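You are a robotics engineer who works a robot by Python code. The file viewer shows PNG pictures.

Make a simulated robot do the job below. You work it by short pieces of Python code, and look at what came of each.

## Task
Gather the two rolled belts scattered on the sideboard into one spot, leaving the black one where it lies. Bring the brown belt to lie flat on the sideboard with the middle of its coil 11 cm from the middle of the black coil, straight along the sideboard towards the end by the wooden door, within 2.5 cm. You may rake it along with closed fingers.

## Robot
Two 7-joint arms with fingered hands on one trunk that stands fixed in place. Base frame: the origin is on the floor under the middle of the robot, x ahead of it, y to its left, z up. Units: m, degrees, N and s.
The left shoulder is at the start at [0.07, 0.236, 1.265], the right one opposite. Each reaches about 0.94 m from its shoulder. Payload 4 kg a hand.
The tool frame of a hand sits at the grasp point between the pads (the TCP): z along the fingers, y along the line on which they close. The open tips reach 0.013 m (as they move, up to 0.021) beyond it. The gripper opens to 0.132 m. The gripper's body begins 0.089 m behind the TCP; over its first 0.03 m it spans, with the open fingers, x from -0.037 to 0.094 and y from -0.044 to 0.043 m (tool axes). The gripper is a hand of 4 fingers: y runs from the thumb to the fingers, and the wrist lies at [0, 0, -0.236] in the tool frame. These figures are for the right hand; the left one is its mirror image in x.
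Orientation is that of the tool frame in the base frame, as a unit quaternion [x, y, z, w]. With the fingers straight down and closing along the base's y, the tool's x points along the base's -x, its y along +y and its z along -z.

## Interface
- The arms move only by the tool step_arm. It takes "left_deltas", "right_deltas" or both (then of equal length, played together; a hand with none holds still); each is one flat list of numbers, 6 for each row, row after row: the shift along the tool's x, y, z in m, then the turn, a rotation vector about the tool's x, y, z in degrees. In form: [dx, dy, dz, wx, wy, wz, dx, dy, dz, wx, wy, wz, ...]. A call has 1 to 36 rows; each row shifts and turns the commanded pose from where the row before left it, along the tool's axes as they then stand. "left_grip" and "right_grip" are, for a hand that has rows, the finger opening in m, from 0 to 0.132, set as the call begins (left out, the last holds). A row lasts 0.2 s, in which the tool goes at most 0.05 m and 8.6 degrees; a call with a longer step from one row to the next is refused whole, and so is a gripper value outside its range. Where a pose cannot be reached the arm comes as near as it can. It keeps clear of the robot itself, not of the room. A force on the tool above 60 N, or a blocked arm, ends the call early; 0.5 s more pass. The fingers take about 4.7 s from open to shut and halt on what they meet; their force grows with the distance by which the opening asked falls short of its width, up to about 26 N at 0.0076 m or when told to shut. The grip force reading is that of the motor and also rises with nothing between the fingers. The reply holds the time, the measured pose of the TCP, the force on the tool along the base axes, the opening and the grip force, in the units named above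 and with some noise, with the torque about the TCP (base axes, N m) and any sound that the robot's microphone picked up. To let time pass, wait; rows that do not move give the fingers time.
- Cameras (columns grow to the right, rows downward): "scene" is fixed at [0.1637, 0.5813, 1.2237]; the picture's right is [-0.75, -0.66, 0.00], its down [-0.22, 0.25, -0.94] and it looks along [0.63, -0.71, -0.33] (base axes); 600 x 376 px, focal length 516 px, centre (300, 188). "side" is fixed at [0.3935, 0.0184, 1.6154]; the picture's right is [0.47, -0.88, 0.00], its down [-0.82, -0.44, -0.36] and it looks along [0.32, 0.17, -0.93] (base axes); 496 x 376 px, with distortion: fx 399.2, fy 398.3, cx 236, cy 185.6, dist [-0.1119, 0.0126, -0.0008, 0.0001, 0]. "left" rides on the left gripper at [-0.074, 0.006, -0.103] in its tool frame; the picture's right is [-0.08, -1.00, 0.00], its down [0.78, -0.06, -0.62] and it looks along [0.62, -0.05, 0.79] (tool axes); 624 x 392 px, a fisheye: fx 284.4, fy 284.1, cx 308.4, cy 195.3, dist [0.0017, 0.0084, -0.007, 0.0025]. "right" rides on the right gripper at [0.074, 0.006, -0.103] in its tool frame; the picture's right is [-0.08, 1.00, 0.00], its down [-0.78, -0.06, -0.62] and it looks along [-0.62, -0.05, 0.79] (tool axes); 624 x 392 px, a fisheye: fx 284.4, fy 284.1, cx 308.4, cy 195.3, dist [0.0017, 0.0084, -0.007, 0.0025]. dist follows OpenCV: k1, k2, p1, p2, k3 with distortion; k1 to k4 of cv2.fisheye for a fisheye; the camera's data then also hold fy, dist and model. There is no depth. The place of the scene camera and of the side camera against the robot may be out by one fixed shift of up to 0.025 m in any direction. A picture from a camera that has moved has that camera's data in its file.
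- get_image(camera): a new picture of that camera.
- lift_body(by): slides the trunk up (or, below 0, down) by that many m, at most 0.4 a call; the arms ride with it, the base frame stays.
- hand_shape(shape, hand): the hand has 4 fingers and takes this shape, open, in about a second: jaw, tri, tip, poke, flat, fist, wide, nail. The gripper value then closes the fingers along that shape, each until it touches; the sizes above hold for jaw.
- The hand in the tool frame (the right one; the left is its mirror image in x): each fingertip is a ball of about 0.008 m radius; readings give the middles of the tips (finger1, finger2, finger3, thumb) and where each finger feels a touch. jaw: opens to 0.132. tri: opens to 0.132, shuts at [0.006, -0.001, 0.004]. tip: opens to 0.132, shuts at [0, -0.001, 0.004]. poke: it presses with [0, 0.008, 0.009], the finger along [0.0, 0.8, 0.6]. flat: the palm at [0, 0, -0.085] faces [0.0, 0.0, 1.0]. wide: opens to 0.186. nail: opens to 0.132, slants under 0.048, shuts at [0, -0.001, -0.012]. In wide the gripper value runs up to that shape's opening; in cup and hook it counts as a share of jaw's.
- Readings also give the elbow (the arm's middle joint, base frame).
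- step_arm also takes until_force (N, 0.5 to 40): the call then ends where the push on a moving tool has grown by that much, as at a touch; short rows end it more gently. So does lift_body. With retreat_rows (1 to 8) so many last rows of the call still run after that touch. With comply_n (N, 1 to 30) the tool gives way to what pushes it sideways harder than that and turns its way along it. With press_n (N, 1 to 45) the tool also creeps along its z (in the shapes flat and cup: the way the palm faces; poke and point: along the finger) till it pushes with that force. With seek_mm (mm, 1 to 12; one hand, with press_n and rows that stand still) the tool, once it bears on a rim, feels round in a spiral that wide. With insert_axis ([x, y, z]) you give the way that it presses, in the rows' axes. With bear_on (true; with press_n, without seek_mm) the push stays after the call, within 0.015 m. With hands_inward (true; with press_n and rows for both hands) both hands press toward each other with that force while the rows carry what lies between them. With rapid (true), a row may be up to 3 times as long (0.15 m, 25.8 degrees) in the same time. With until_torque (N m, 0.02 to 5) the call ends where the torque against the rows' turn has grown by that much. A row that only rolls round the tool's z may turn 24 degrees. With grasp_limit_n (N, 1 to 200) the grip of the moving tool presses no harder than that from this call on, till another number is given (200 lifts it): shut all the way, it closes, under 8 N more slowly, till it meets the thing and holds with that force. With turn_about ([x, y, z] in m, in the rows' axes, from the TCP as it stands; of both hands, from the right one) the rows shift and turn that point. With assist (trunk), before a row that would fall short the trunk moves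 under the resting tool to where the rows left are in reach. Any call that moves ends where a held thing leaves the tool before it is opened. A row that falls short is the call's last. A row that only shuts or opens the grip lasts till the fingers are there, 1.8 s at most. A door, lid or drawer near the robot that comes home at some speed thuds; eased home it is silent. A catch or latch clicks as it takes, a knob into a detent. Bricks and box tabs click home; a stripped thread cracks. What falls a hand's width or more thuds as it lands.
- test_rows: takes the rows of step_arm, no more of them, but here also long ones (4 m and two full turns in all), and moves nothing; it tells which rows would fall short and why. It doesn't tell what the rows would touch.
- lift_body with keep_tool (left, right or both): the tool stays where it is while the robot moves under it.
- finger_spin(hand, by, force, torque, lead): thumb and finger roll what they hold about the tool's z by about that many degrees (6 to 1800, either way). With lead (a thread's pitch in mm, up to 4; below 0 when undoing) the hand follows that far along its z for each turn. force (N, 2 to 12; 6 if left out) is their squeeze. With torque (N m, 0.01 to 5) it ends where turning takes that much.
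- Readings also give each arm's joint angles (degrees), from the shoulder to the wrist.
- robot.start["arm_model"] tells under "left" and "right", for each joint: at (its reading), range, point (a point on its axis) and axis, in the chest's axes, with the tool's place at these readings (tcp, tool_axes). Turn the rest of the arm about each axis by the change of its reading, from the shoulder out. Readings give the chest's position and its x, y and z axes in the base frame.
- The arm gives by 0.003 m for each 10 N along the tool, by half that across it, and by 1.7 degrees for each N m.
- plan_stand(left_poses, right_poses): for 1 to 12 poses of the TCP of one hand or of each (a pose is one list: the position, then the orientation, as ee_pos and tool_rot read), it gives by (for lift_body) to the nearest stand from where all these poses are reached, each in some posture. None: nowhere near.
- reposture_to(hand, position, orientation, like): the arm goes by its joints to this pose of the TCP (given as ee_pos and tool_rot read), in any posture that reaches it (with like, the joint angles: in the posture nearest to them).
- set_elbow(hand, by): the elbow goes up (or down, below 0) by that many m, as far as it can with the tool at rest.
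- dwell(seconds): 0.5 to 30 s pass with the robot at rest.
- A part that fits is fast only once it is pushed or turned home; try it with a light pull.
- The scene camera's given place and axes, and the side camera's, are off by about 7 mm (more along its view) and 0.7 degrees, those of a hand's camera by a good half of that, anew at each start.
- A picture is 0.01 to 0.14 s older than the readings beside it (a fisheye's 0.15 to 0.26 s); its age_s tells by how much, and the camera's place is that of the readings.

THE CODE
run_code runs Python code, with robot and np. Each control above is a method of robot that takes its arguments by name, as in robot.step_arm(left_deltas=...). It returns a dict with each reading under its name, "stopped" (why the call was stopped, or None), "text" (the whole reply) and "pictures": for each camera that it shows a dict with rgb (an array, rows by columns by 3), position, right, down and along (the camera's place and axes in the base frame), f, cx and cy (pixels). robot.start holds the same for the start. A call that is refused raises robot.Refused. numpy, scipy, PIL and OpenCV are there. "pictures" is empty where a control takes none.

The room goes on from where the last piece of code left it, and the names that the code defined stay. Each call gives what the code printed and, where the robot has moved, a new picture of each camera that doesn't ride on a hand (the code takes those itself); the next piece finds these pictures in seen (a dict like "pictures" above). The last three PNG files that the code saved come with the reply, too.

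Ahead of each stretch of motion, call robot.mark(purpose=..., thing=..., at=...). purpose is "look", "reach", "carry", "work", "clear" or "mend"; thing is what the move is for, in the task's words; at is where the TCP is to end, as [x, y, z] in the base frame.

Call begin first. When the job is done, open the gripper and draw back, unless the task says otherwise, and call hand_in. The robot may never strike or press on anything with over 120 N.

Request:
begin()

```text
The code runs in /workdir/runs/start0.
time_s: 0.0
left_ee_pos: [0.5825, 0.3355, 1.0909]
left_tool_rot: [0.0, 1.0, -0.001, 0.0]
left_contact_force: [0.6, 0.7, -0.4]
left_wrist_torque: [0.01, 0.01, -0.02]
left_gripper_width: 0.1317
left_gripper_force: 0.0
left_shape: jaw
left_fingertips: [[-0.0229, 0.0735, 0.0046], [0.0002, 0.074, 0.0049], [0.0227, 0.0737, 0.005], [-0.0001, -0.076, 0.0039]]
left_joint angles: [125.4, 40.7, -123.6, 84.4, -83.8, 26.6, -142.6]
left_elbow: [0.3119, 0.4405, 1.4134]
right_ee_pos: [0.6249, -0.0764, 1.0296]
right_tool_rot: [0.0, 1.0, -0.001, -0.001]
right_contact_force: [-1.0, -0.1, 0.1]
right_wrist_torque: [0.05, 0.0, 0.02]
right_gripper_width: 0.1319
right_gripper_force: 0.0
right_shape: jaw
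right_fingertips: [[0.023, 0.0736, 0.0048], [0.0002, 0.074, 0.0053], [-0.0227, 0.0733, 0.0048], [0.0001, -0.0751, 0.0043]]
right_joint angles: [107.0, 10.2, -107.2, 66.7, -83.7, 20.7, 55.2]
right_elbow: [0.4045, -0.2678, 1.3569]
trunk travel left (down, up): [-0.744, 0.196]
chest position: [0.0051, 0.0007, 1.2641]
chest axes: [[1.0, 0.0, -0.0043], [0.0, 1.0, -0.0011], [0.0043, 0.0011, 1.0]]
at 0 s; pictures: scene, side
```

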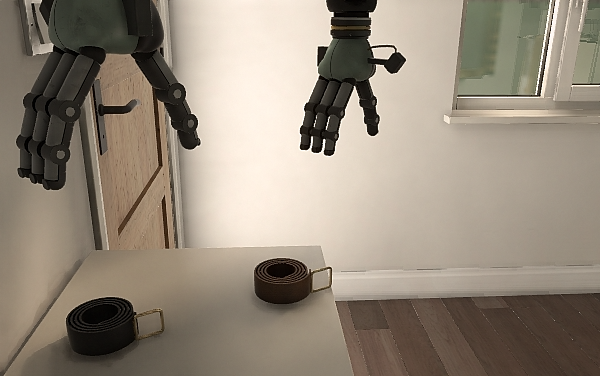

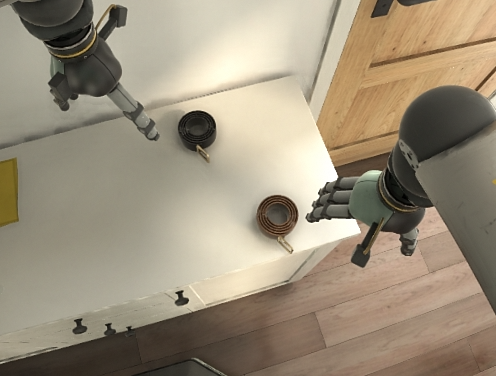

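```python
import cv2, pickle
from PIL import Image
print(robot.start.keys())
pics={}
for c in ['scene','side','left','right']:
    r=robot.get_image(camera=c)
    p=r['pictures'][c]; pics[c]=p
    print(c,{k:v for k,v in p.items() if k!='rgb'})
    Image.fromarray(p['rgb']).resize((p['rgb'].shape[1]*2,p['rgb'].shape[0]*2),Image.LANCZOS).save(f'{c}0.png')
print(robot.start['arm_model'])
```

```text
dict_keys(['stopped', 'text', 'time_s', 'left_ee_pos', 'left_tool_rot', 'left_contact_force', 'left_wrist_torque', 'left_gripper_width', 'left_gripper_force', 'left_shape', 'left_fingertips', 'left_joint angles', 'left_elbow', 'right_ee_pos', 'right_tool_rot', 'right_contact_force', 'right_wrist_torque', 'right_gripper_width', 'right_gripper_force', 'right_shape', 'right_fingertips', 'right_joint angles', 'right_elbow', 'trunk travel left (down, up)', 'chest position', 'chest axes', 'pictures', 'arm_model'])
scene {'position': array([0.1637, 0.5813, 1.2237]), 'right': array([-0.7492, -0.6624,  0.    ]), 'down': array([-0.2174,  0.2459, -0.9446]), 'along': array([ 0.6257, -0.7077, -0.3282]), 'f': 516.5, 'cx': 300.0, 'cy': 188.0, 'age_s': 0.038}
side {'position': array([0.3935, 0.0184, 1.6154]), 'right': array([ 0.4692, -0.8831,  0.    ]), 'down': array([-0.8247, -0.4381, -0.3577]), 'along': array([ 0.3159,  0.1678, -0.9338]), 'f': 399.2, 'cx': 236.0, 'cy': 185.6, 'fy': 398.3, 'dist': array([-1.119e-01,  1.260e-02, -8.000e-04,  1.000e-04,  0.000e+00]), 'model': 'radial', 'age_s': 0.049}
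left {'position': array([0.657 , 0.3418, 1.195 ]), 'right': array([ 7.640e-02, -9.971e-01,  7.000e-04]), 'down': array([-0.785 , -0.0597,  0.6167]), 'along': array([-0.6148, -0.0476, -0.7873]), 'f': 284.4, 'cx': 308.4, 'cy': 195.3, 'fy': 284.1, 'dist': array([ 0.0017,  0.0084, -0.007 ,  0.0025]), 'model': 'fisheye', 'age_s': 0.245}
right {'position': array([ 0.5501, -0.0707,  1.1319]), 'right': array([ 0.0781,  0.997 , -0.0016]), 'down': array([ 0.7854, -0.0606,  0.6159]), 'along': array([ 0.6139, -0.0493, -0.7879]), 'f': 284.4, 'cx': 308.4, 'cy': 195.3, 'fy': 284.1, 'dist': array([ 0.0017,  0.0084, -0.007 ,  0.0025]), 'model': 'fisheye', 'age_s': 0.225}
{'left': {'at': [125.36, 40.71, -123.61, 84.42, -83.79, 26.61, -142.64], 'range': [[-66.0, 170.0], [-23.0, 147.0], [-147.0, 147.0], [2.0, 144.0], [-84.0, 84.0], [-115.0, 115.0], [-172.0, 172.0]], 'point': [[0.0646, 0.1609, 0.0007], [0.0646, 0.2342, 0.0008], [0.1288, 0.3021, 0.0469], [0.3026, 0.4408, 0.1501], [0.5494, 0.3048, 0.1388], [0.5712, 0.3328, 0.0689], [0.5717, 0.3329, 0.0139]], 'axis': [[0.0, -1.0, -0.0011], [-0.5821, -0.0009, 0.8131], [-0.6163, -0.6517, -0.442], [0.1913, 0.4205, -0.8869], [-0.5392, -0.71, -0.453], [-0.7947, 0.607, -0.0054], [-0.0078, -0.0012, 1.0]], 'slides': [False, False, False, False, False, False, False], 'tcp': [0.5731, 0.3331, -0.1675], 'tool_axes': [[-1.0, 0.0002, -0.0078], [0.0002, 1.0, 0.0012], [0.0078, 0.0012, -1.0]]}, 'right': {'at': [107.0, 10.18, -107.19, 66.72, -83.72, 20.72, 55.2], 'range': [[-66.0, 170.0], [-23.0, 147.0], [-147.0, 147.0], [2.0, 144.0], [-84.0, 84.0], [-115.0, 115.0], [-172.0, 172.0]], 'point': [[0.0646, -0.1636, 0.0004], [0.0646, -0.2368, 0.0003], [0.1625, -0.2553, 0.0307], [0.3989, -0.2688, 0.0943], [0.5911, -0.0631, 0.0784], [0.6144, -0.0789, 0.0052], [0.6148,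 -0.0789, -0.0498]], 'axis': [[0.0, -1.0, -0.0011], [0.2965, 0.001, -0.955], [0.94, -0.177, 0.2916], [-0.2333, 0.2899, 0.9282], [0.7651, -0.5344, 0.3593], [0.571, 0.8209, 0.0049], [0.0076, 0.0007, -1.0]], 'slides': [False, False, False, False, False, False, False], 'tcp': [0.6162, -0.0788, -0.2312], 'tool_axes': [[-1.0, 0.0003, -0.0076], [0.0003, 1.0, 0.0007], [0.0076, 0.0007, -1.0]]}}
at 0 s; pictures: side0.png, left0.png, right0.png
```

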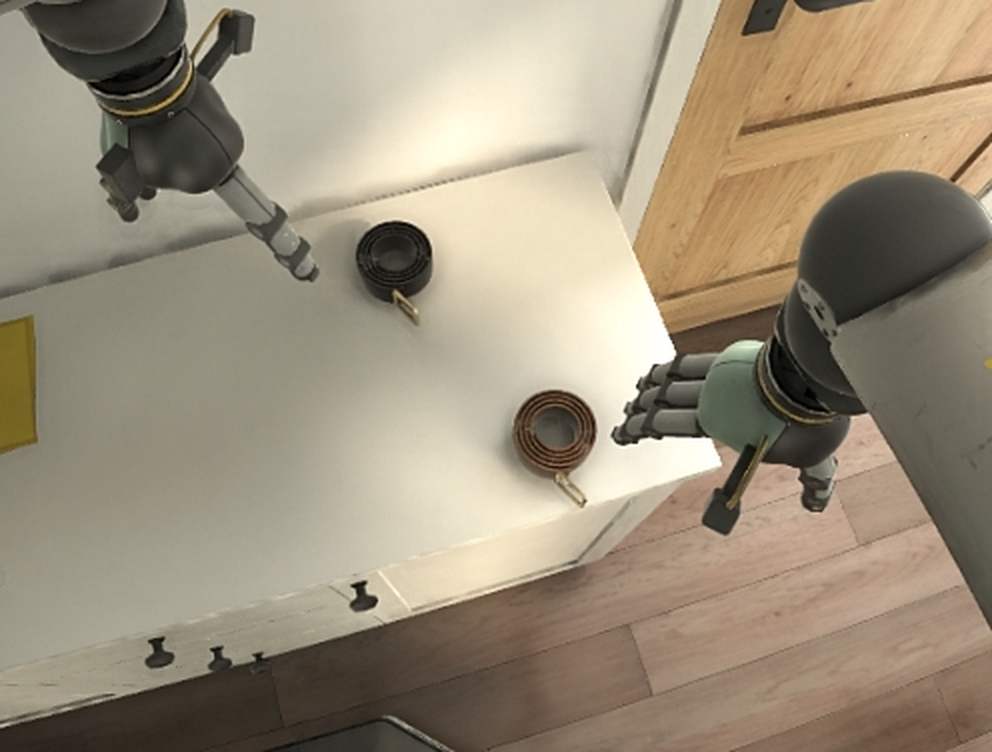

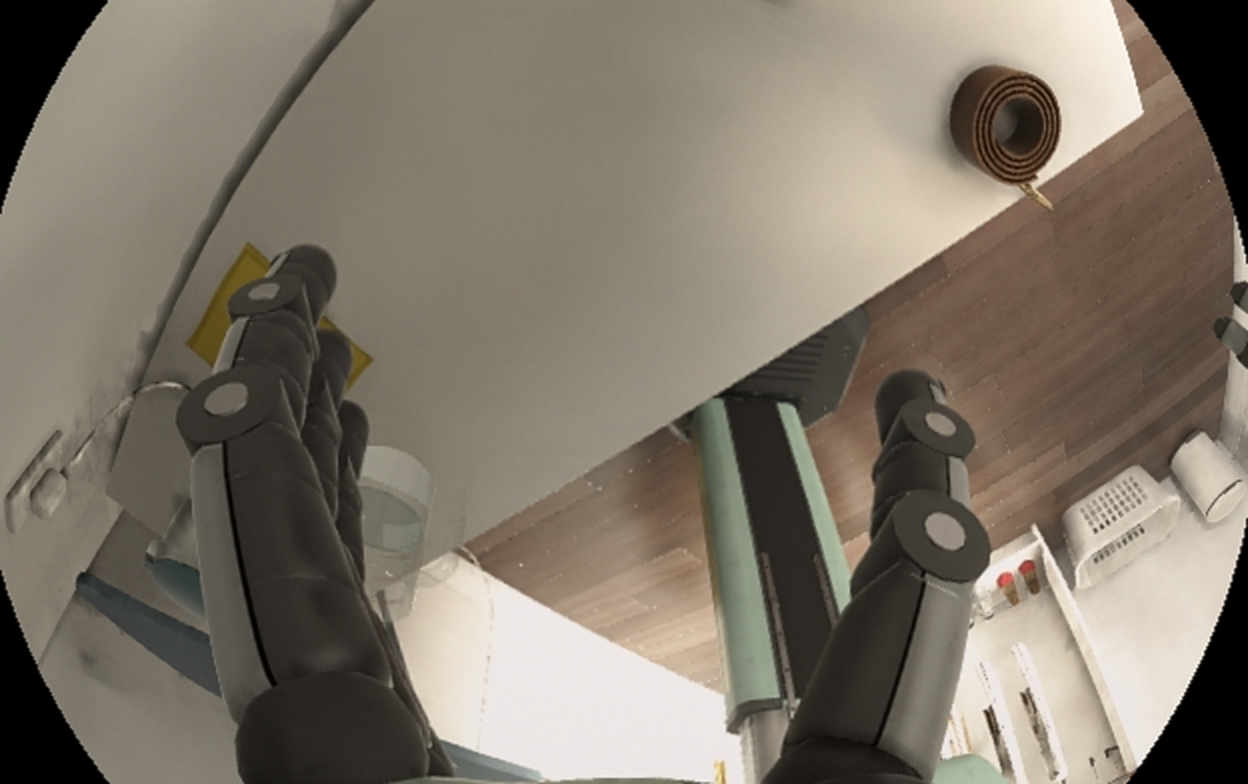

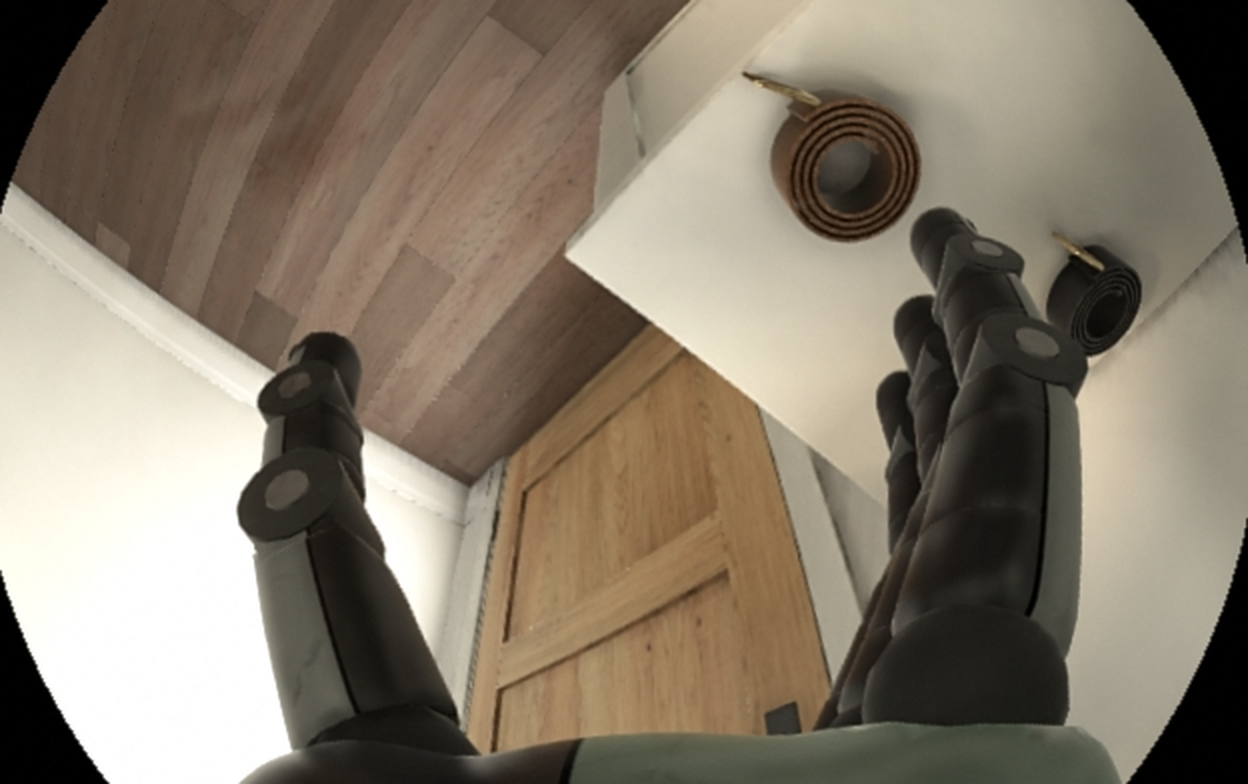

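```python
from PIL import ImageDraw
def crop(p,cx,cy,h=45,s=8,grid=10):
    im=Image.fromarray(p['rgb']).crop((cx-h,cy-h,cx+h,cy+h)).resize((2*h*s,2*h*s),Image.BICUBIC)
    a=np.asarray(im).astype(float)/255
    im=Image.fromarray((a**0.7*255).astype(np.uint8))
    d=ImageDraw.Draw(im)
    for u in range((cx-h)//grid*grid+grid,cx+h,grid):
        X=(u-(cx-h)+.5)*s; d.line([(X,0),(X,8)],fill=(255,0,0)); d.text((X+2,8),str(u),fill=(255,0,0))
        for v in range((cy-h)//grid*grid+grid,cy+h,grid):
            Y=(v-(cy-h)+.5)*s; d.ellipse([X-1,Y-1,X+1,Y+1],fill=(0,255,255))
    for v in range((cy-h)//grid*grid+grid,cy+h,grid):
        Y=(v-(cy-h)+.5)*s; d.line([(0,Y),(8,Y)],fill=(255,0,0)); d.text((10,Y-4),str(v),fill=(255,0,0))
    return im
def sheet(ims,name):
    W=sum(i.width for i in ims);H=max(i.height for i in ims)
    o=Image.new('RGB',(W,H));x=0
    for i in ims:o.paste(i,(x,0));x+=i.width
    o.save(name)
sheet([crop(pics['scene'],292,280),crop(pics['scene'],115,325,h=55,s=7)],'a.png')
sheet([crop(pics['side'],278,222),crop(pics['side'],198,135)],'b.png')
sheet([crop(pics['left'],503,65),crop(pics['right'],415,78,h=50,s=7),crop(pics['right'],548,148,h=40)],'c.png')
```

```text
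at 0 s; pictures: a.png, b.png
```

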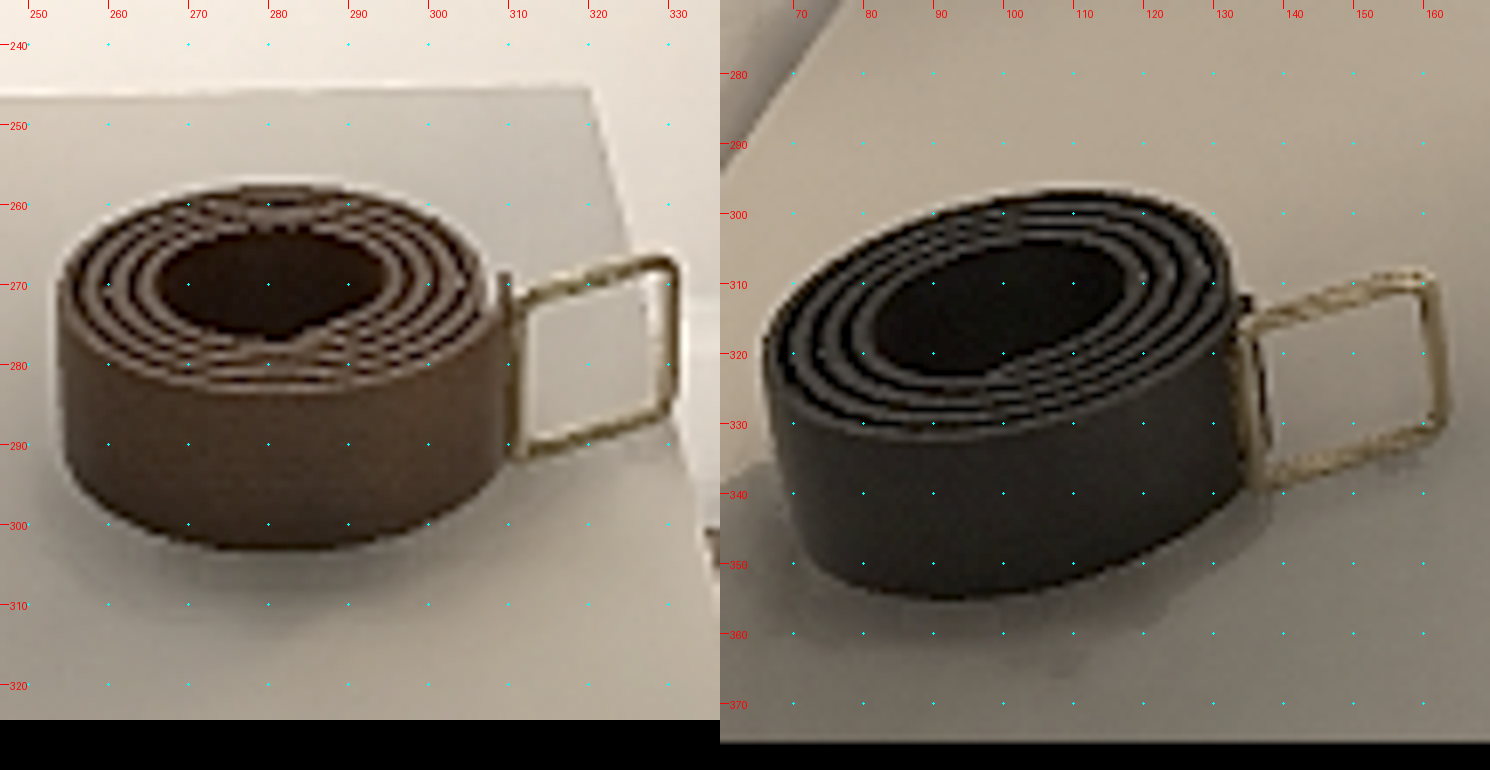

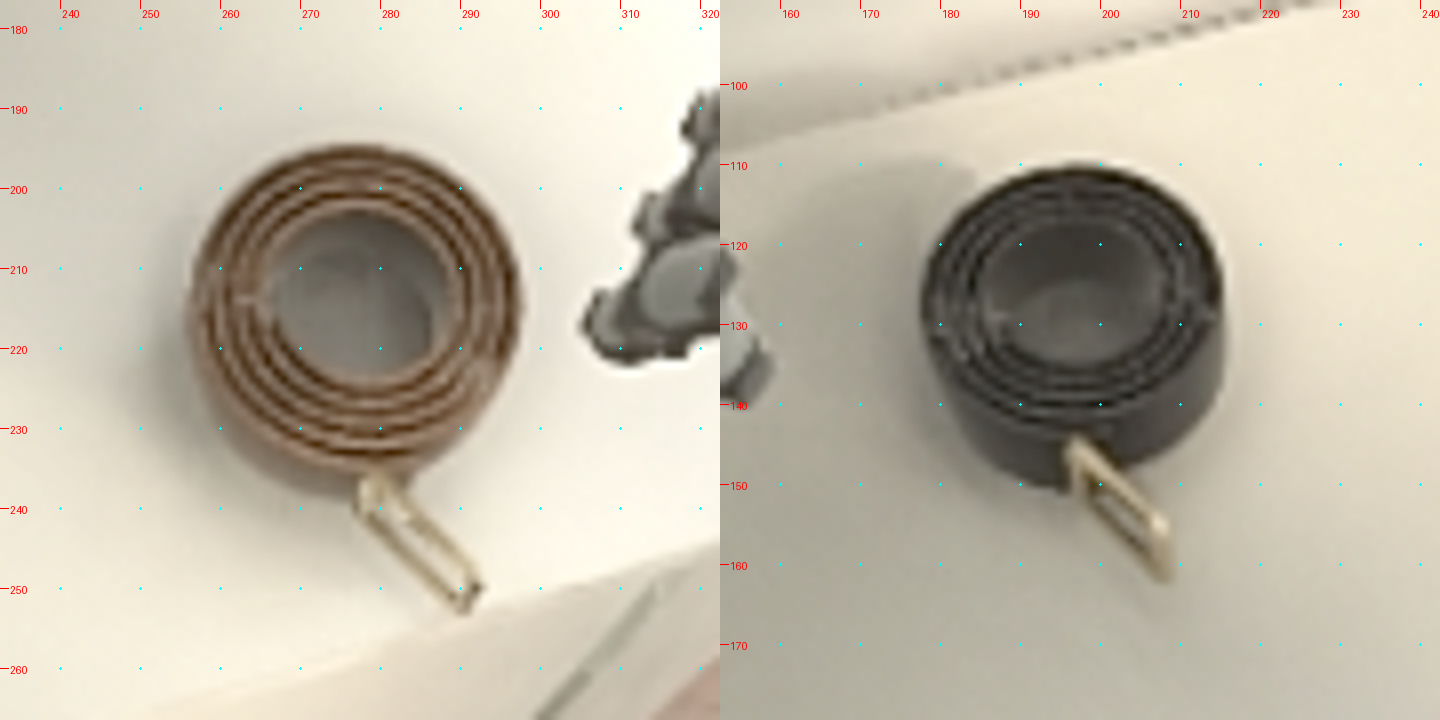

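View /workdir/runs/start0/c.png

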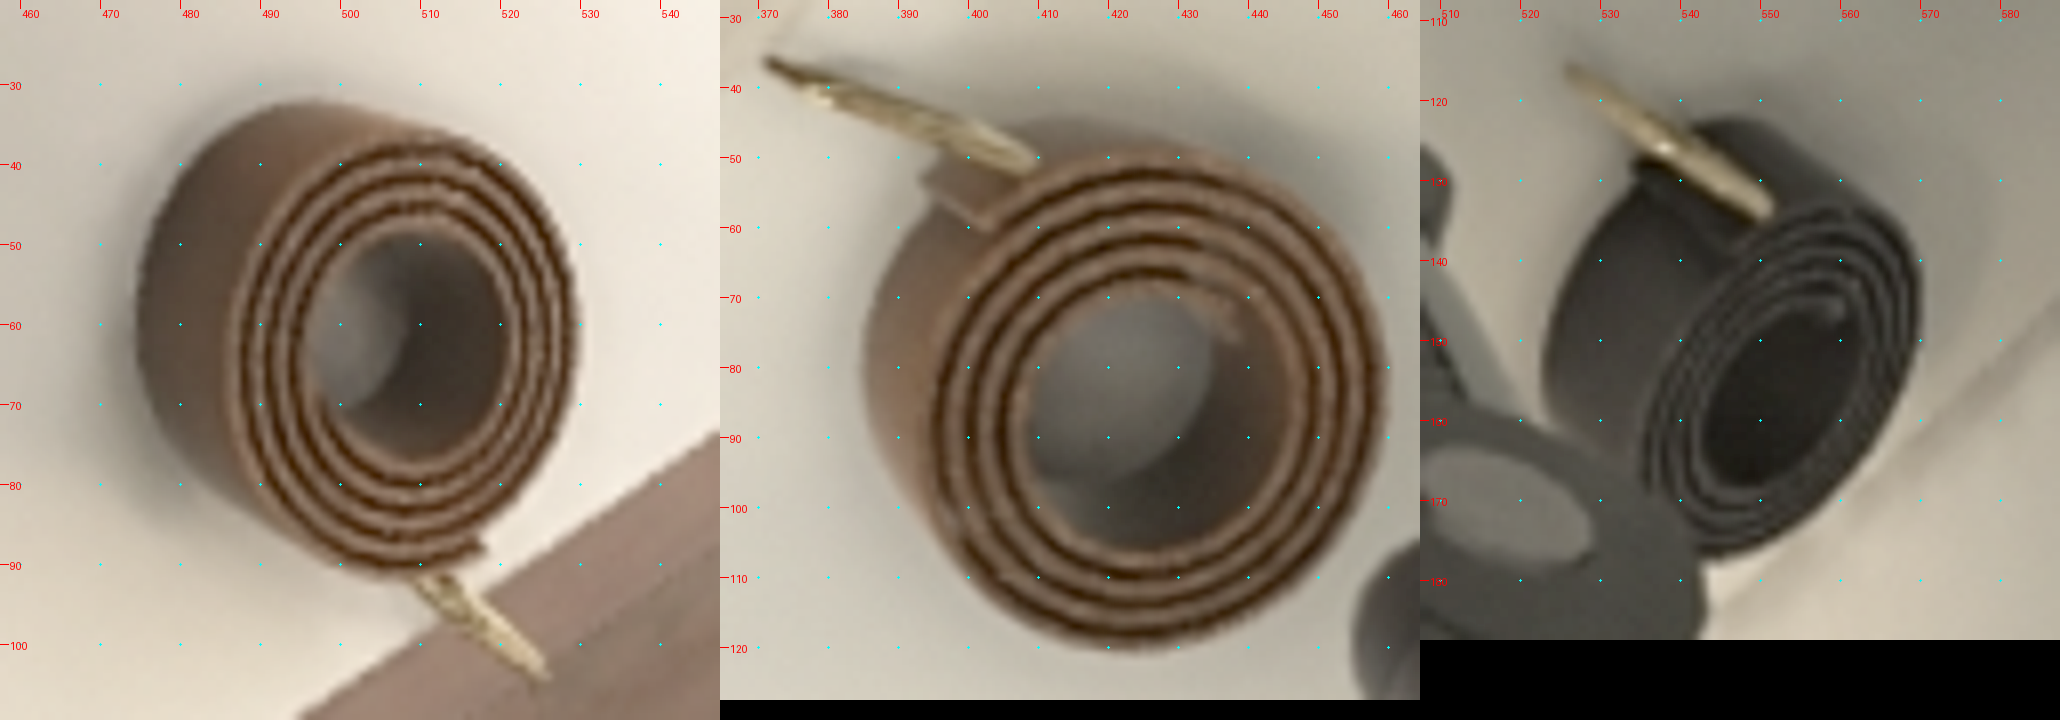

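```python
from scipy.spatial.transform import Rotation as Rot
from scipy.optimize import least_squares
np.set_printoptions(precision=4,suppress=True)
def K(p): return np.array([[p['f'],0,p['cx']],[0,p.get('fy',p['f']),p['cy']],[0,0,1.]])
def Rm(p): return np.array([p['right'],p['down'],p['along']]).T
def ray(p,u,v):
    pt=np.array([[[u,v]]],float); m=p.get('model')
    if m=='fisheye': x=cv2.fisheye.undistortPoints(pt,K(p),np.array(p['dist']))[0,0]
    elif m=='radial': x=cv2.undistortPoints(pt,K(p),np.array(p['dist']))[0,0]
    else: x=np.array([(u-p['cx'])/p['f'],(v-p['cy'])/p['f']])
    d=Rm(p)@np.array([x[0],x[1],1]); return np.array(p['position']),d/np.linalg.norm(d)
def proj(p,P):
    P=np.atleast_2d(P).astype(float); c=(P-p['position'])@Rm(p); m=p.get('model')
    if m=='fisheye':
        r=np.hypot(c[:,0],c[:,1]); th=np.arctan2(r,c[:,2]); k=p['dist']
        td=th*(1+k[0]*th**2+k[1]*th**4+k[2]*th**6+k[3]*th**8)
        x=c[:,:2]*(td/np.maximum(r,1e-9))[:,None]
    else:
        x=c[:,:2]/c[:,2:]
        if m=='radial':
            k=p['dist']; r2=(x**2).sum(1); X,Y=x[:,0],x[:,1]; s=1+k[0]*r2+k[1]*r2**2+k[4]*r2**3
            x=np.c_[X*s+2*k[2]*X*Y+k[3]*(r2+2*X*X),Y*s+k[2]*(r2+2*Y*Y)+2*k[3]*X*Y]
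    return x*[p['f'],p.get('fy',p['f'])]+[p['cx'],p['cy']]
def onz(p,u,v,z):
    o,d=ray(p,u,v); return o+d*(z-o[2])/d[2]
def tri(obs):
    A=np.zeros((3,3));b=np.zeros(3);rs=[ray(*o) for o in obs]
    for o,d in rs: M=np.eye(3)-np.outer(d,d);A+=M;b+=M@o
    X=np.linalg.solve(A,b)
    return X,[round(float(np.linalg.norm(np.cross(X-o,d))),4) for o,d in rs]
sc,sd,L,R=[pics[c] for c in ['scene','side','left','right']]
br=[(sc,280.4,270),(sd,277,214.3),(L,508,63),(R,426.5,85.5)]
bl=[(sc,99.5,313),(sd,196.3,126.5),(R,552.8,156)]
print('brown',tri(br),tri(br[2:]),tri(br[:2]))
print('black',tri(bl),tri(bl[:2]))
cor=[(sc,320,245.5),(sd,360.5,232),(L,571.5,56),(R,282.5,127.5)]
print('corner',tri(cor),tri(cor[2:]),tri(cor[:2]))
bk=[(sc,330,267),(sd,291.7,249.8),(L,525.3,103.5),(R,378,41.5)]
print('buckle',tri(bk),tri(bk[2:]),tri(bk[:2]))
print('backcorner',tri([(sc,92,250),(sd,294,75)]))
sheet([crop(sd,350,225,h=50,s=7),crop(sd,140,115,h=40)],'a.png')
sheet([crop(sc,340,130,h=50,s=7),crop(sc,45,160,h=40)],'b.png')
```

```text
brown (array([0.6433, 0.0587, 0.8393]), [0.0176, 0.0048, 0.005, 0.0091]) (array([0.6378, 0.0532, 0.8352]), [0.0006, 0.0006]) (array([0.6497, 0.0613, 0.8388]), [0.0111, 0.0111])
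black (array([0.7441, 0.3082, 0.8347]), [0.0143, 0.0053, 0.0098]) (array([0.7465, 0.309 , 0.8397]), [0.0095, 0.0095])
corner (array([ 0.7012, -0.1113,  0.8055]), [0.0188, 0.0064, 0.0064, 0.0073]) (array([ 0.6952, -0.1152,  0.8056]), [0.0007, 0.0007]) (array([ 0.7109, -0.1119,  0.7995]), [0.012, 0.012])
buckle (array([0.5923, 0.0009, 0.8417]), [0.0167, 0.0063, 0.005, 0.0068]) (array([ 0.5876, -0.004 ,  0.8392]), [0.0009, 0.0009]) (array([0.5976, 0.003 , 0.8397]), [0.0114, 0.0114])
backcorner (array([1.0078, 0.185 , 0.8003]), [0.0123, 0.0123])
at 0 s; pictures: a.png, b.png
```

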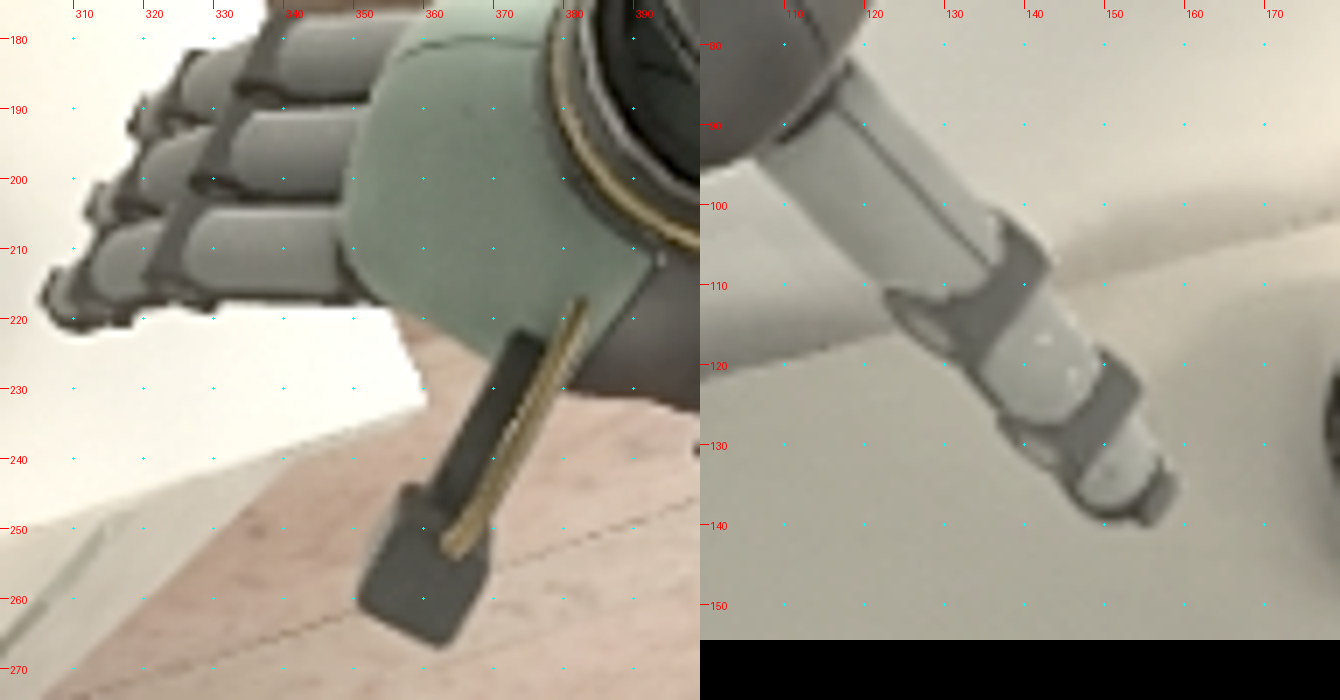

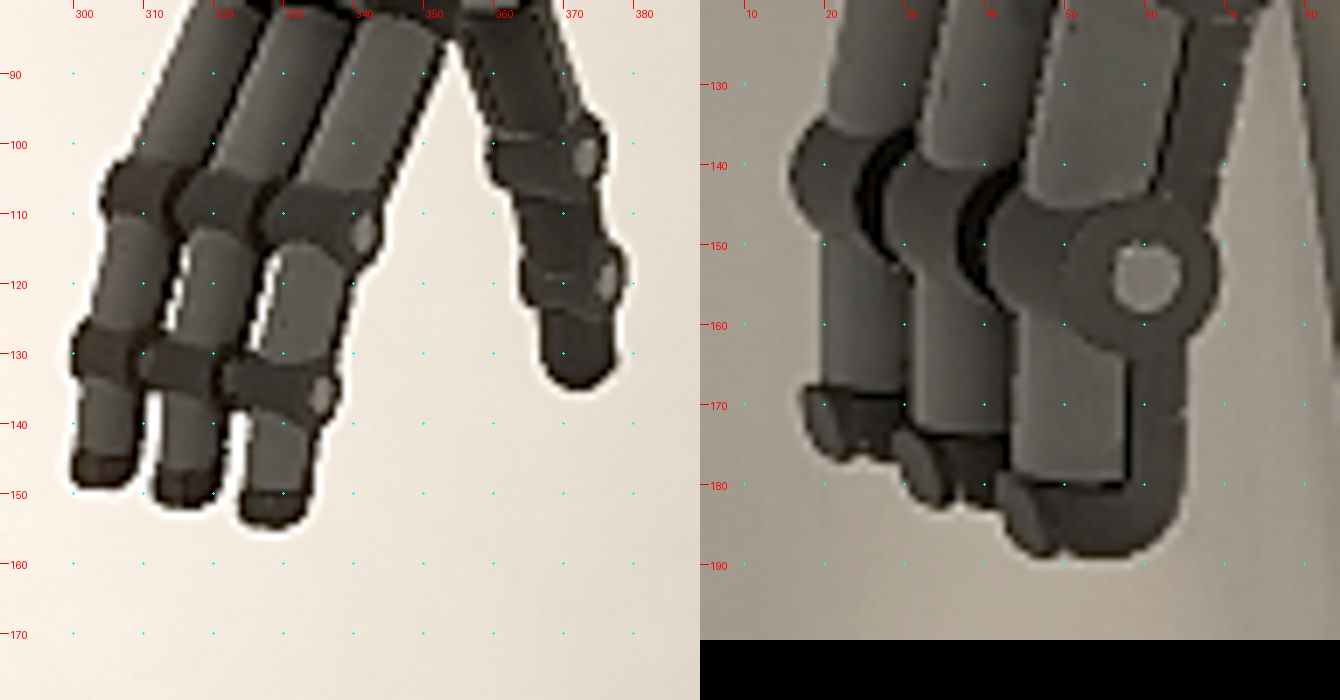

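```python
S=robot.start
def tipsW(s,h): return np.array(s[h+'_ee_pos'])+Rot.from_quat(s[h+'_tool_rot']).apply(s[h+'_fingertips'])
tr,tl=tipsW(S,'right'),tipsW(S,'left')
print(proj(sc,tr),proj(sc,tl),proj(sd,tr),proj(sd,tl))
names=['scene','side','left','right']
idx={id(pics[n]):i for i,n in enumerate(names)}
known=[(0,tr[0],329,149.8),(0,tr[1],316.3,147),(0,tr[2],304.7,144),(0,tr[3],372,130),(0,tl[2],55,179.5),(0,tl[3],190,140),(1,tr[0],311.5,215.7),(1,tl[3],151.8,133.5)]
free=[br,bl,cor,bk,[(sc,92,250),(sd,294,75)]]
def adj(p,x):
    q=dict(p); Rr=Rot.from_rotvec(x[3:6]); q['position']=np.array(p['position'])+x[:3]
    for k in['right','down','along']: q[k]=Rr.apply(p[k])
    return q
def res(x):
    cs=[adj(pics[n],x[6*i:6*i+6]) for i,n in enumerate(names)]; r=[]
    for c,P,u,v in known: r+=list((proj(cs[c],P)[0]-[u,v])/1.2)
    for j,o in enumerate(free):
        for p,u,v in o: r+=list((proj(cs[idx[id(p)]],x[24+3*j:27+3*j])[0]-[u,v])/(0.8 if j<4 else 2))
    for i in range(4):
        r+=list(x[6*i:6*i+3]/(0.015 if i<2 else 0.003))+list(x[6*i+3:6*i+6]/np.radians(0.5 if i<2 else 0.3))
    return np.array(r)
x0=np.r_[np.zeros(24),np.concatenate([tri(o)[0] for o in free])]
sol=least_squares(res,x0); X=sol.x
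print(sol.cost);print(X[:24].reshape(4,6));print(X[24:].reshape(-1,3))
cal={n:X[6*i:6*i+6] for i,n in enumerate(names)}
C={n:adj(pics[n],cal[n]) for n in names}
def ortho(p,z,x0=0.3,x1=1.1,y0=-0.2,y1=0.7,s=1000):
    xs=np.arange(x1,x0,-1/s);ys=np.arange(y1,y0,-1/s)
    XX,YY=np.meshgrid(xs,ys,indexing='ij');P=np.c_[XX.ravel(),YY.ravel(),np.full(XX.size,z)]
    uv=proj(p,P).reshape(len(xs),len(ys),2).astype(np.float32)
    im=Image.fromarray(cv2.remap(p['rgb'],uv[...,0],uv[...,1],cv2.INTER_CUBIC));d=ImageDraw.Draw(im)
    for x in np.arange(np.ceil(x0*20)/20,x1,0.05):
        d.text((2,(x1-x)*s),f'{x:.2f}',fill=(255,0,0))
        for y in np.arange(np.ceil(y0*20)/20,y1,0.05):
            a,b=(y1-y)*s,(x1-x)*s;d.ellipse([a-1,b-1,a+1,b+1],fill=(0,120,255))
    for y in np.arange(np.ceil(y0*20)/20,y1,0.05): d.text(((y1-y)*s,2),f'{y:.2f}',fill=(255,0,0))
    return im
zt=X[24+6+2]
sheet([ortho(C['side'],zt),ortho(C['scene'],zt)],'a.png')
sheet([ortho(C['left'],zt),ortho(C['right'],zt)],'b.png')
```

```text
[[340.2176 153.0674]
 [327.7951 150.7883]
 [316.2427 147.7994]
 [382.8851 132.8238]] [[ 47.5095 178.1354]
 [ 59.2979 184.3372]
 [ 72.5046 190.3292]
 [202.7457 148.1822]] [[311.4026 217.0501]
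 [317.0599 204.6774]
 [323.3385 192.6467]
 [405.2796 247.3975]] [[ 83.2572  88.3412]
 [ 74.5502  99.1936]
 [ 66.2751 110.1358]
 [153.0029 137.1547]]
8.405046421395543
[[-0.0082 -0.0026 -0.006  -0.0113  0.0118 -0.0082]
 [-0.0015 -0.0036 -0.0099  0.0032 -0.0052  0.007 ]
 [ 0.0015  0.0004 -0.0014  0.0037 -0.0013  0.0031]
 [ 0.0012  0.0008  0.0019  0.0014 -0.0017 -0.0026]]
[[ 0.6409  0.0558  0.8347]
 [ 0.7383  0.3026  0.8339]
 [ 0.6996 -0.1152  0.8   ]
 [ 0.5902 -0.0022  0.8367]
 [ 0.9967  0.1791  0.7958]]
at 0 s; pictures: a.png, b.png
```

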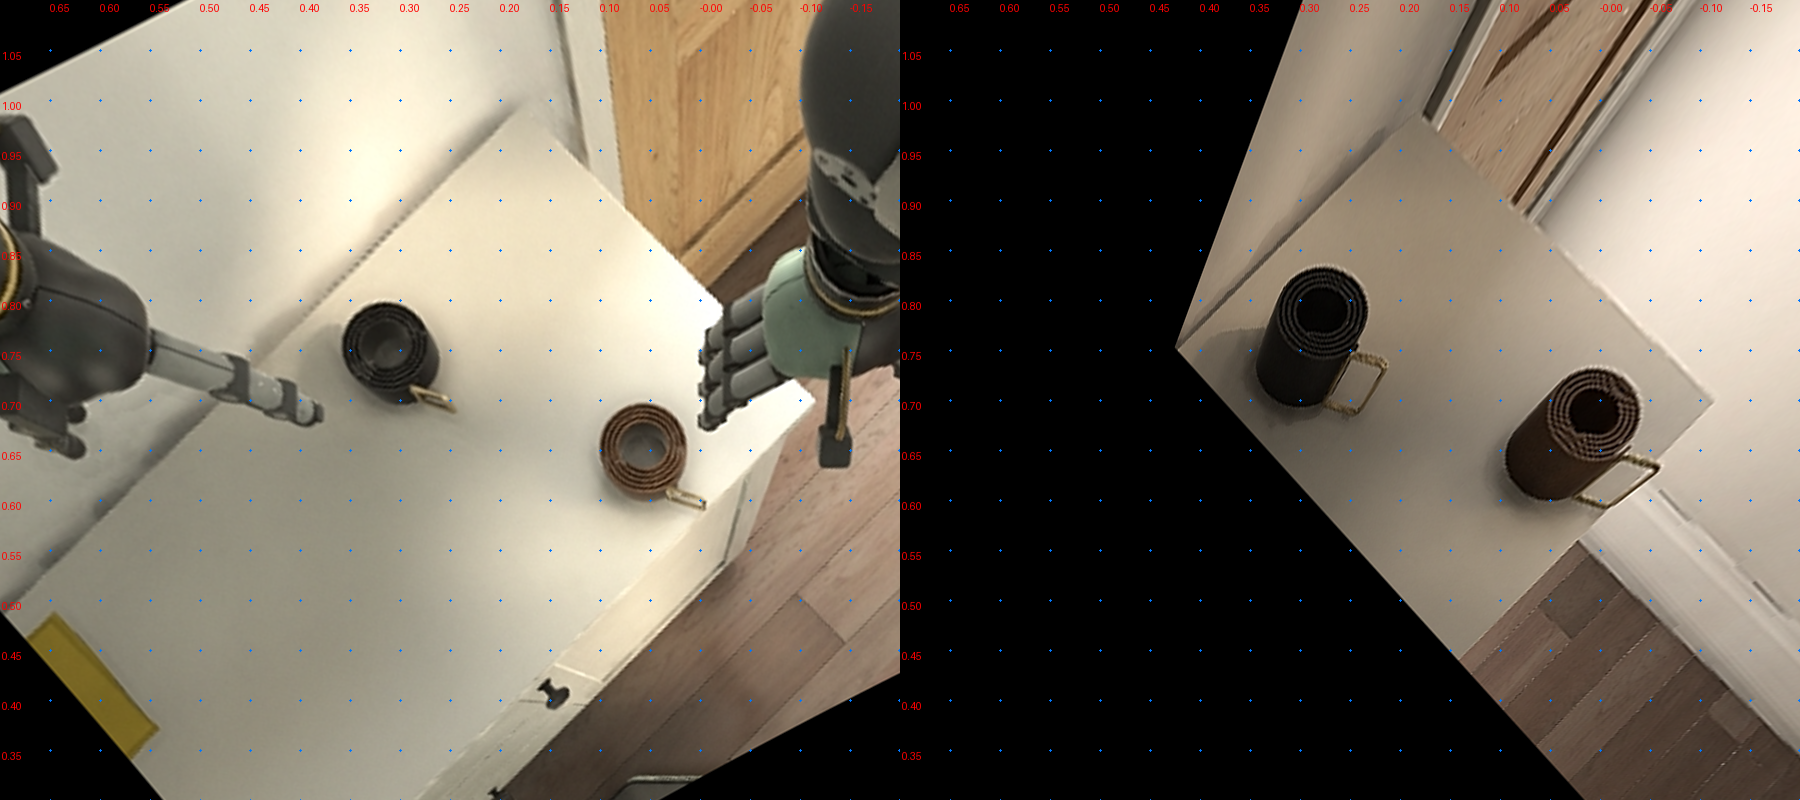

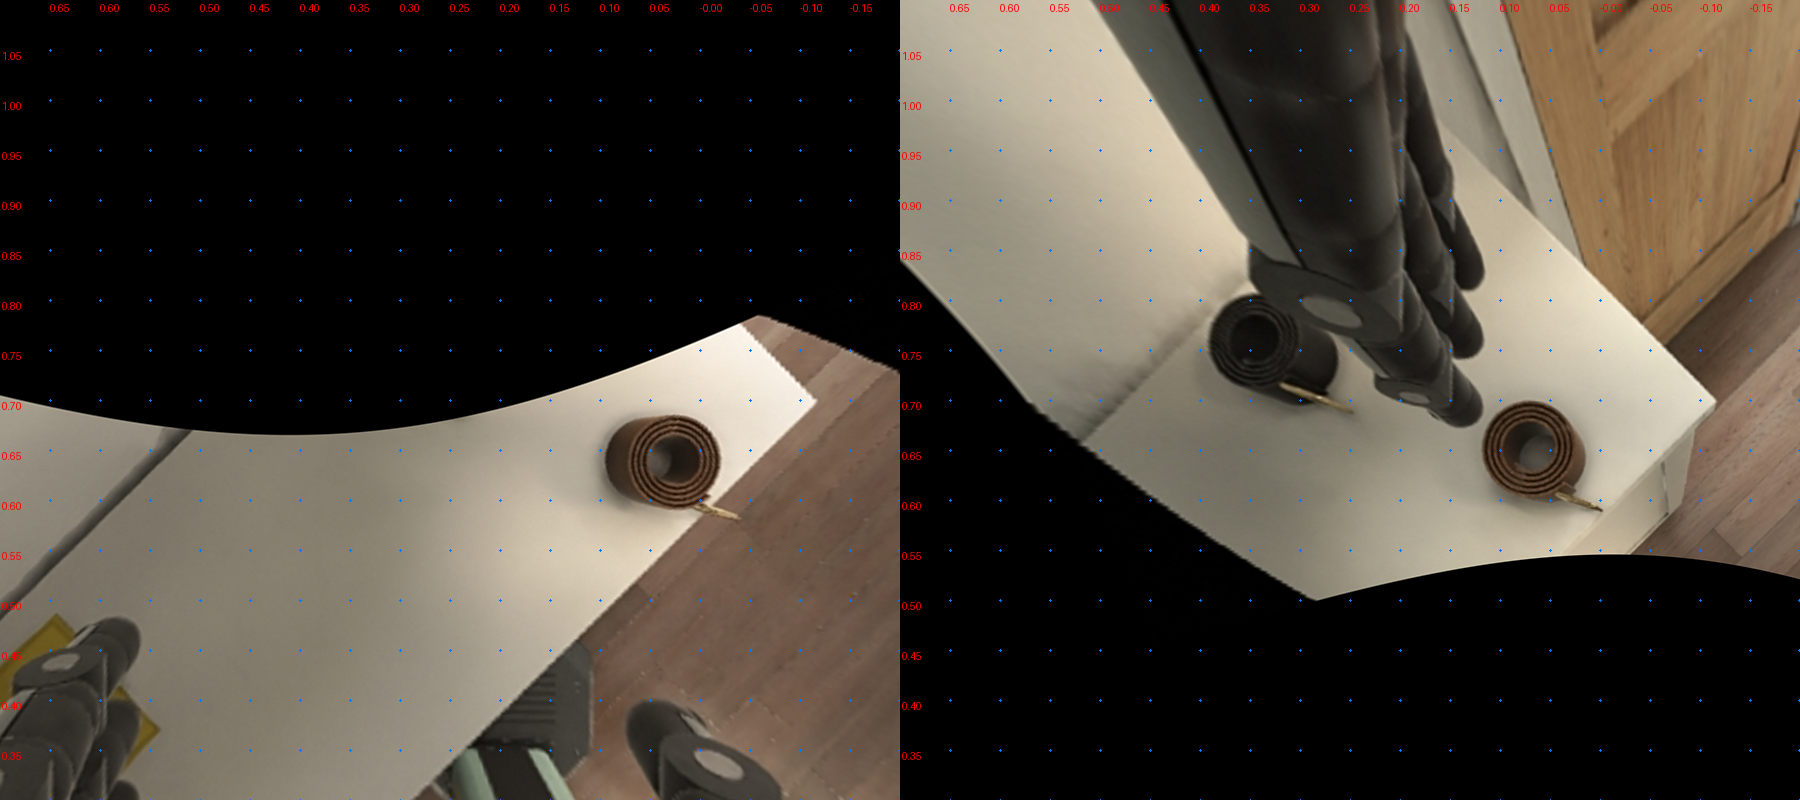

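```python
brown=X[24:27].copy(); black=X[27:30].copy()
# direction of the sideboard from its front edge
e=[onz(C['left'],*uv,0.8) for uv in [(571.5,56),(232,273)]]; a=(e[0]-e[1]); print(np.degrees(np.arctan2(a[1],a[0])))
e=[onz(C['side'],*uv,0.8) for uv in [(360.5,232),(0,335)]]; a=(e[0]-e[1]); print(np.degrees(np.arctan2(a[1],a[0])))
al=np.array([1,-1,0])/2**.5; goal=black+0.11*al; print(goal)
R0=Rot.from_quat([0,1,0,0])
def ori(tilt,yaw): return Rot.from_euler('z',yaw,degrees=True)*Rot.from_euler('y',-tilt,degrees=True)*R0
print(ori(30,-15).as_matrix())
def rows(p,Rr,poses):
    out=[];p=np.array(p,float)
    for q,Q in poses:
        out+=list(Rr.inv().apply(np.array(q)-p))+list((Rr.inv()*Q).as_rotvec(degrees=True)); p=np.array(q,float);Rr=Q
    return [float(v) for v in out]
pL=np.array(S['left_ee_pos']);RL=Rot.from_quat(S['left_tool_rot'])
for t in [15,20,25,30,35,40]:
    Q=ori(t,-15); g=np.r_[brown[:2],0.823]; h=np.r_[goal[:2],0.823]; up=np.array([0,0,.03])
    r=robot.test_rows(left_deltas=rows(pL,RL,[(g+2*up,Q),(g,Q),(g+up,Q),(h+up,Q),(h,Q)]))
    print(t,r['text'])
    print('  ',robot.plan_stand(left_poses=[list(map(float,np.r_[g,Q.as_quat()])),list(map(float,np.r_[h,Q.as_quat()]))])['text'])
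```

```text
-45.08210607664799
-45.18545528823884
[0.8161 0.2248 0.8339]
[[-0.8365  0.2588  0.483 ]
 [ 0.2241  0.9659 -0.1294]
 [-0.5    -0.     -0.866 ]]
15 left hand would fall short: row 4, 5 (row 4: joint 3 at its end (1 is at the shoulder); short by 0.022 m and 0.0 degrees; the last pose is in reach with the trunk moved by -0.05 m; with assist the robot looks for a place from which the rows are in reach)
left fingertips at the last pose, as now bent (base frame): [[0.857, 0.289, 0.826], [0.835, 0.295, 0.82], [0.814, 0.301, 0.814], [0.796, 0.15, 0.82]]
   by: None
20 every row is in reach
left fingertips at the last pose, as now bent (base frame): [[0.856, 0.289, 0.828], [0.836, 0.295, 0.82], [0.815, 0.301, 0.812], [0.796, 0.15, 0.82]]
   by: -0.2
25 every row is in reach
left fingertips at the last pose, as now bent (base frame): [[0.856, 0.29, 0.83], [0.836, 0.295, 0.82], [0.816, 0.3, 0.81], [0.797, 0.15, 0.82]]
   by: -0.2
30 every row is in reach
left fingertips at the last pose, as now bent (base frame): [[0.856, 0.29, 0.832], [0.836, 0.295, 0.82], [0.817, 0.3, 0.809], [0.797, 0.15, 0.821]]
   by: -0.2
35 every row is in reach
left fingertips at the last pose, as now bent (base frame): [[0.855, 0.29, 0.834], [0.837, 0.295, 0.82], [0.818, 0.3, 0.807], [0.797, 0.15, 0.821]]
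   by: -0.2
40 every row is in reach
left fingertips at the last pose, as now bent (base frame): [[0.854, 0.29, 0.835], [0.837, 0.295, 0.821], [0.82, 0.299, 0.806], [0.797, 0.15, 0.821]]
   by: -0.2
at 0 s; pictures: scene, side
```

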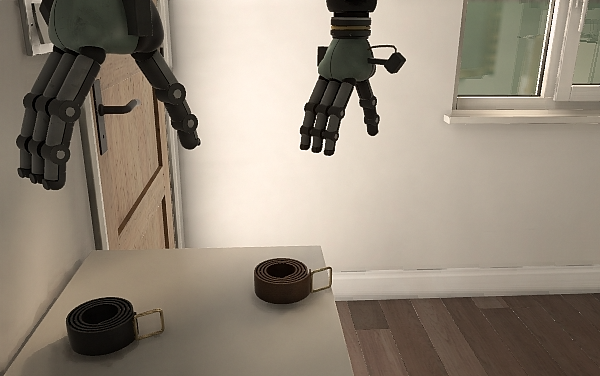

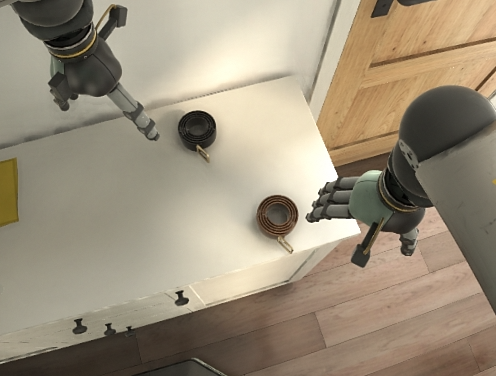

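```python
from scipy.spatial.transform import Slerp
def ease(n): t=np.arange(1,n+1)/n; return (1-np.cos(np.pi*t))/2
def bez(ps,t):
    ps=[np.array(p,float) for p in ps]
    while len(ps)>1: ps=[a*(1-t)+b*t for a,b in zip(ps,ps[1:])]
    return ps[0]
def path(ps,Ra,Rb,n):
    sl=Slerp([0,1],Rot.concatenate([Ra,Rb])); return [(bez(ps,t),sl(min(t,1))) for t in ease(n)]
Q=ori(25,-15); zt_=Q.apply([0,0,1])
g=np.r_[brown[:2],0.8225]-0.005*zt_
pre=g-0.055*zt_
print(g,pre)
robot.mark(purpose='reach',thing='brown belt',at=[float(v) for v in g])
r=robot.step_arm(left_deltas=rows(pL,RL,path([pL,pre-0.06*zt_+[0,0.03,0],pre],RL,Q,16)),left_grip=0.11)
print(r['text']); cur=pre.copy()
r=robot.get_image(camera='left'); L1=r['pictures']['left']
Image.fromarray(L1['rgb']).resize((1248,784),Image.LANCZOS).save('a.png')
```

```text
[0.6388 0.0563 0.827 ] [0.6164 0.0623 0.8769]
time_s: 4.3
left_ee_pos: [0.6154, 0.0612, 0.8777]
left_tool_rot: [0.128, 0.969, -0.027, 0.211]
left_contact_force: [0.5, 0.0, -0.7]
left_wrist_torque: [0.03, 0.01, 0.02]
left_gripper_width: 0.1072
left_gripper_force: 0.0
left_shape: jaw
left_fingertips: [[-0.0232, 0.0622, 0.0043], [-0.0004, 0.0623, 0.0053], [0.0236, 0.0612, 0.0051], [0.0005, -0.064, 0.0036]]
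left_joint angles: [99.3, 20.0, -121.1, 97.3, -49.2, -16.6, -120.1]
left_elbow: [0.4043, 0.3291, 1.3019]
right_ee_pos: [0.6247, -0.0781, 1.0286]
right_tool_rot: [0.0, 1.0, -0.001, -0.001]
right_contact_force: [0.8, 0.4, 0.1]
right_wrist_torque: [0.0, 0.01, -0.02]
right_gripper_width: 0.1319
right_gripper_force: 0.0
right_shape: jaw
right_fingertips: [[0.023, 0.0736, 0.0048], [0.0002, 0.074, 0.0053], [-0.0227, 0.0733, 0.0048], [0.0001, -0.0751, 0.0043]]
right_joint angles: [107.1, 10.1, -107.2, 66.6, -83.9, 20.8, 55.1]
right_elbow: [0.4045, -0.2678, 1.3569]
left joints allow a turn about the tool's z of: [60.0, -310.0]
trunk travel left (down, up): [-0.744, 0.196]
chest position: [0.0059, -0.001, 1.265]
chest axes: [[1.0, 0.0, -0.0044], [0.0, 1.0, -0.0002], [0.0044, 0.0002, 1.0]]
at 4 s; pictures: scene, side, a.png
```

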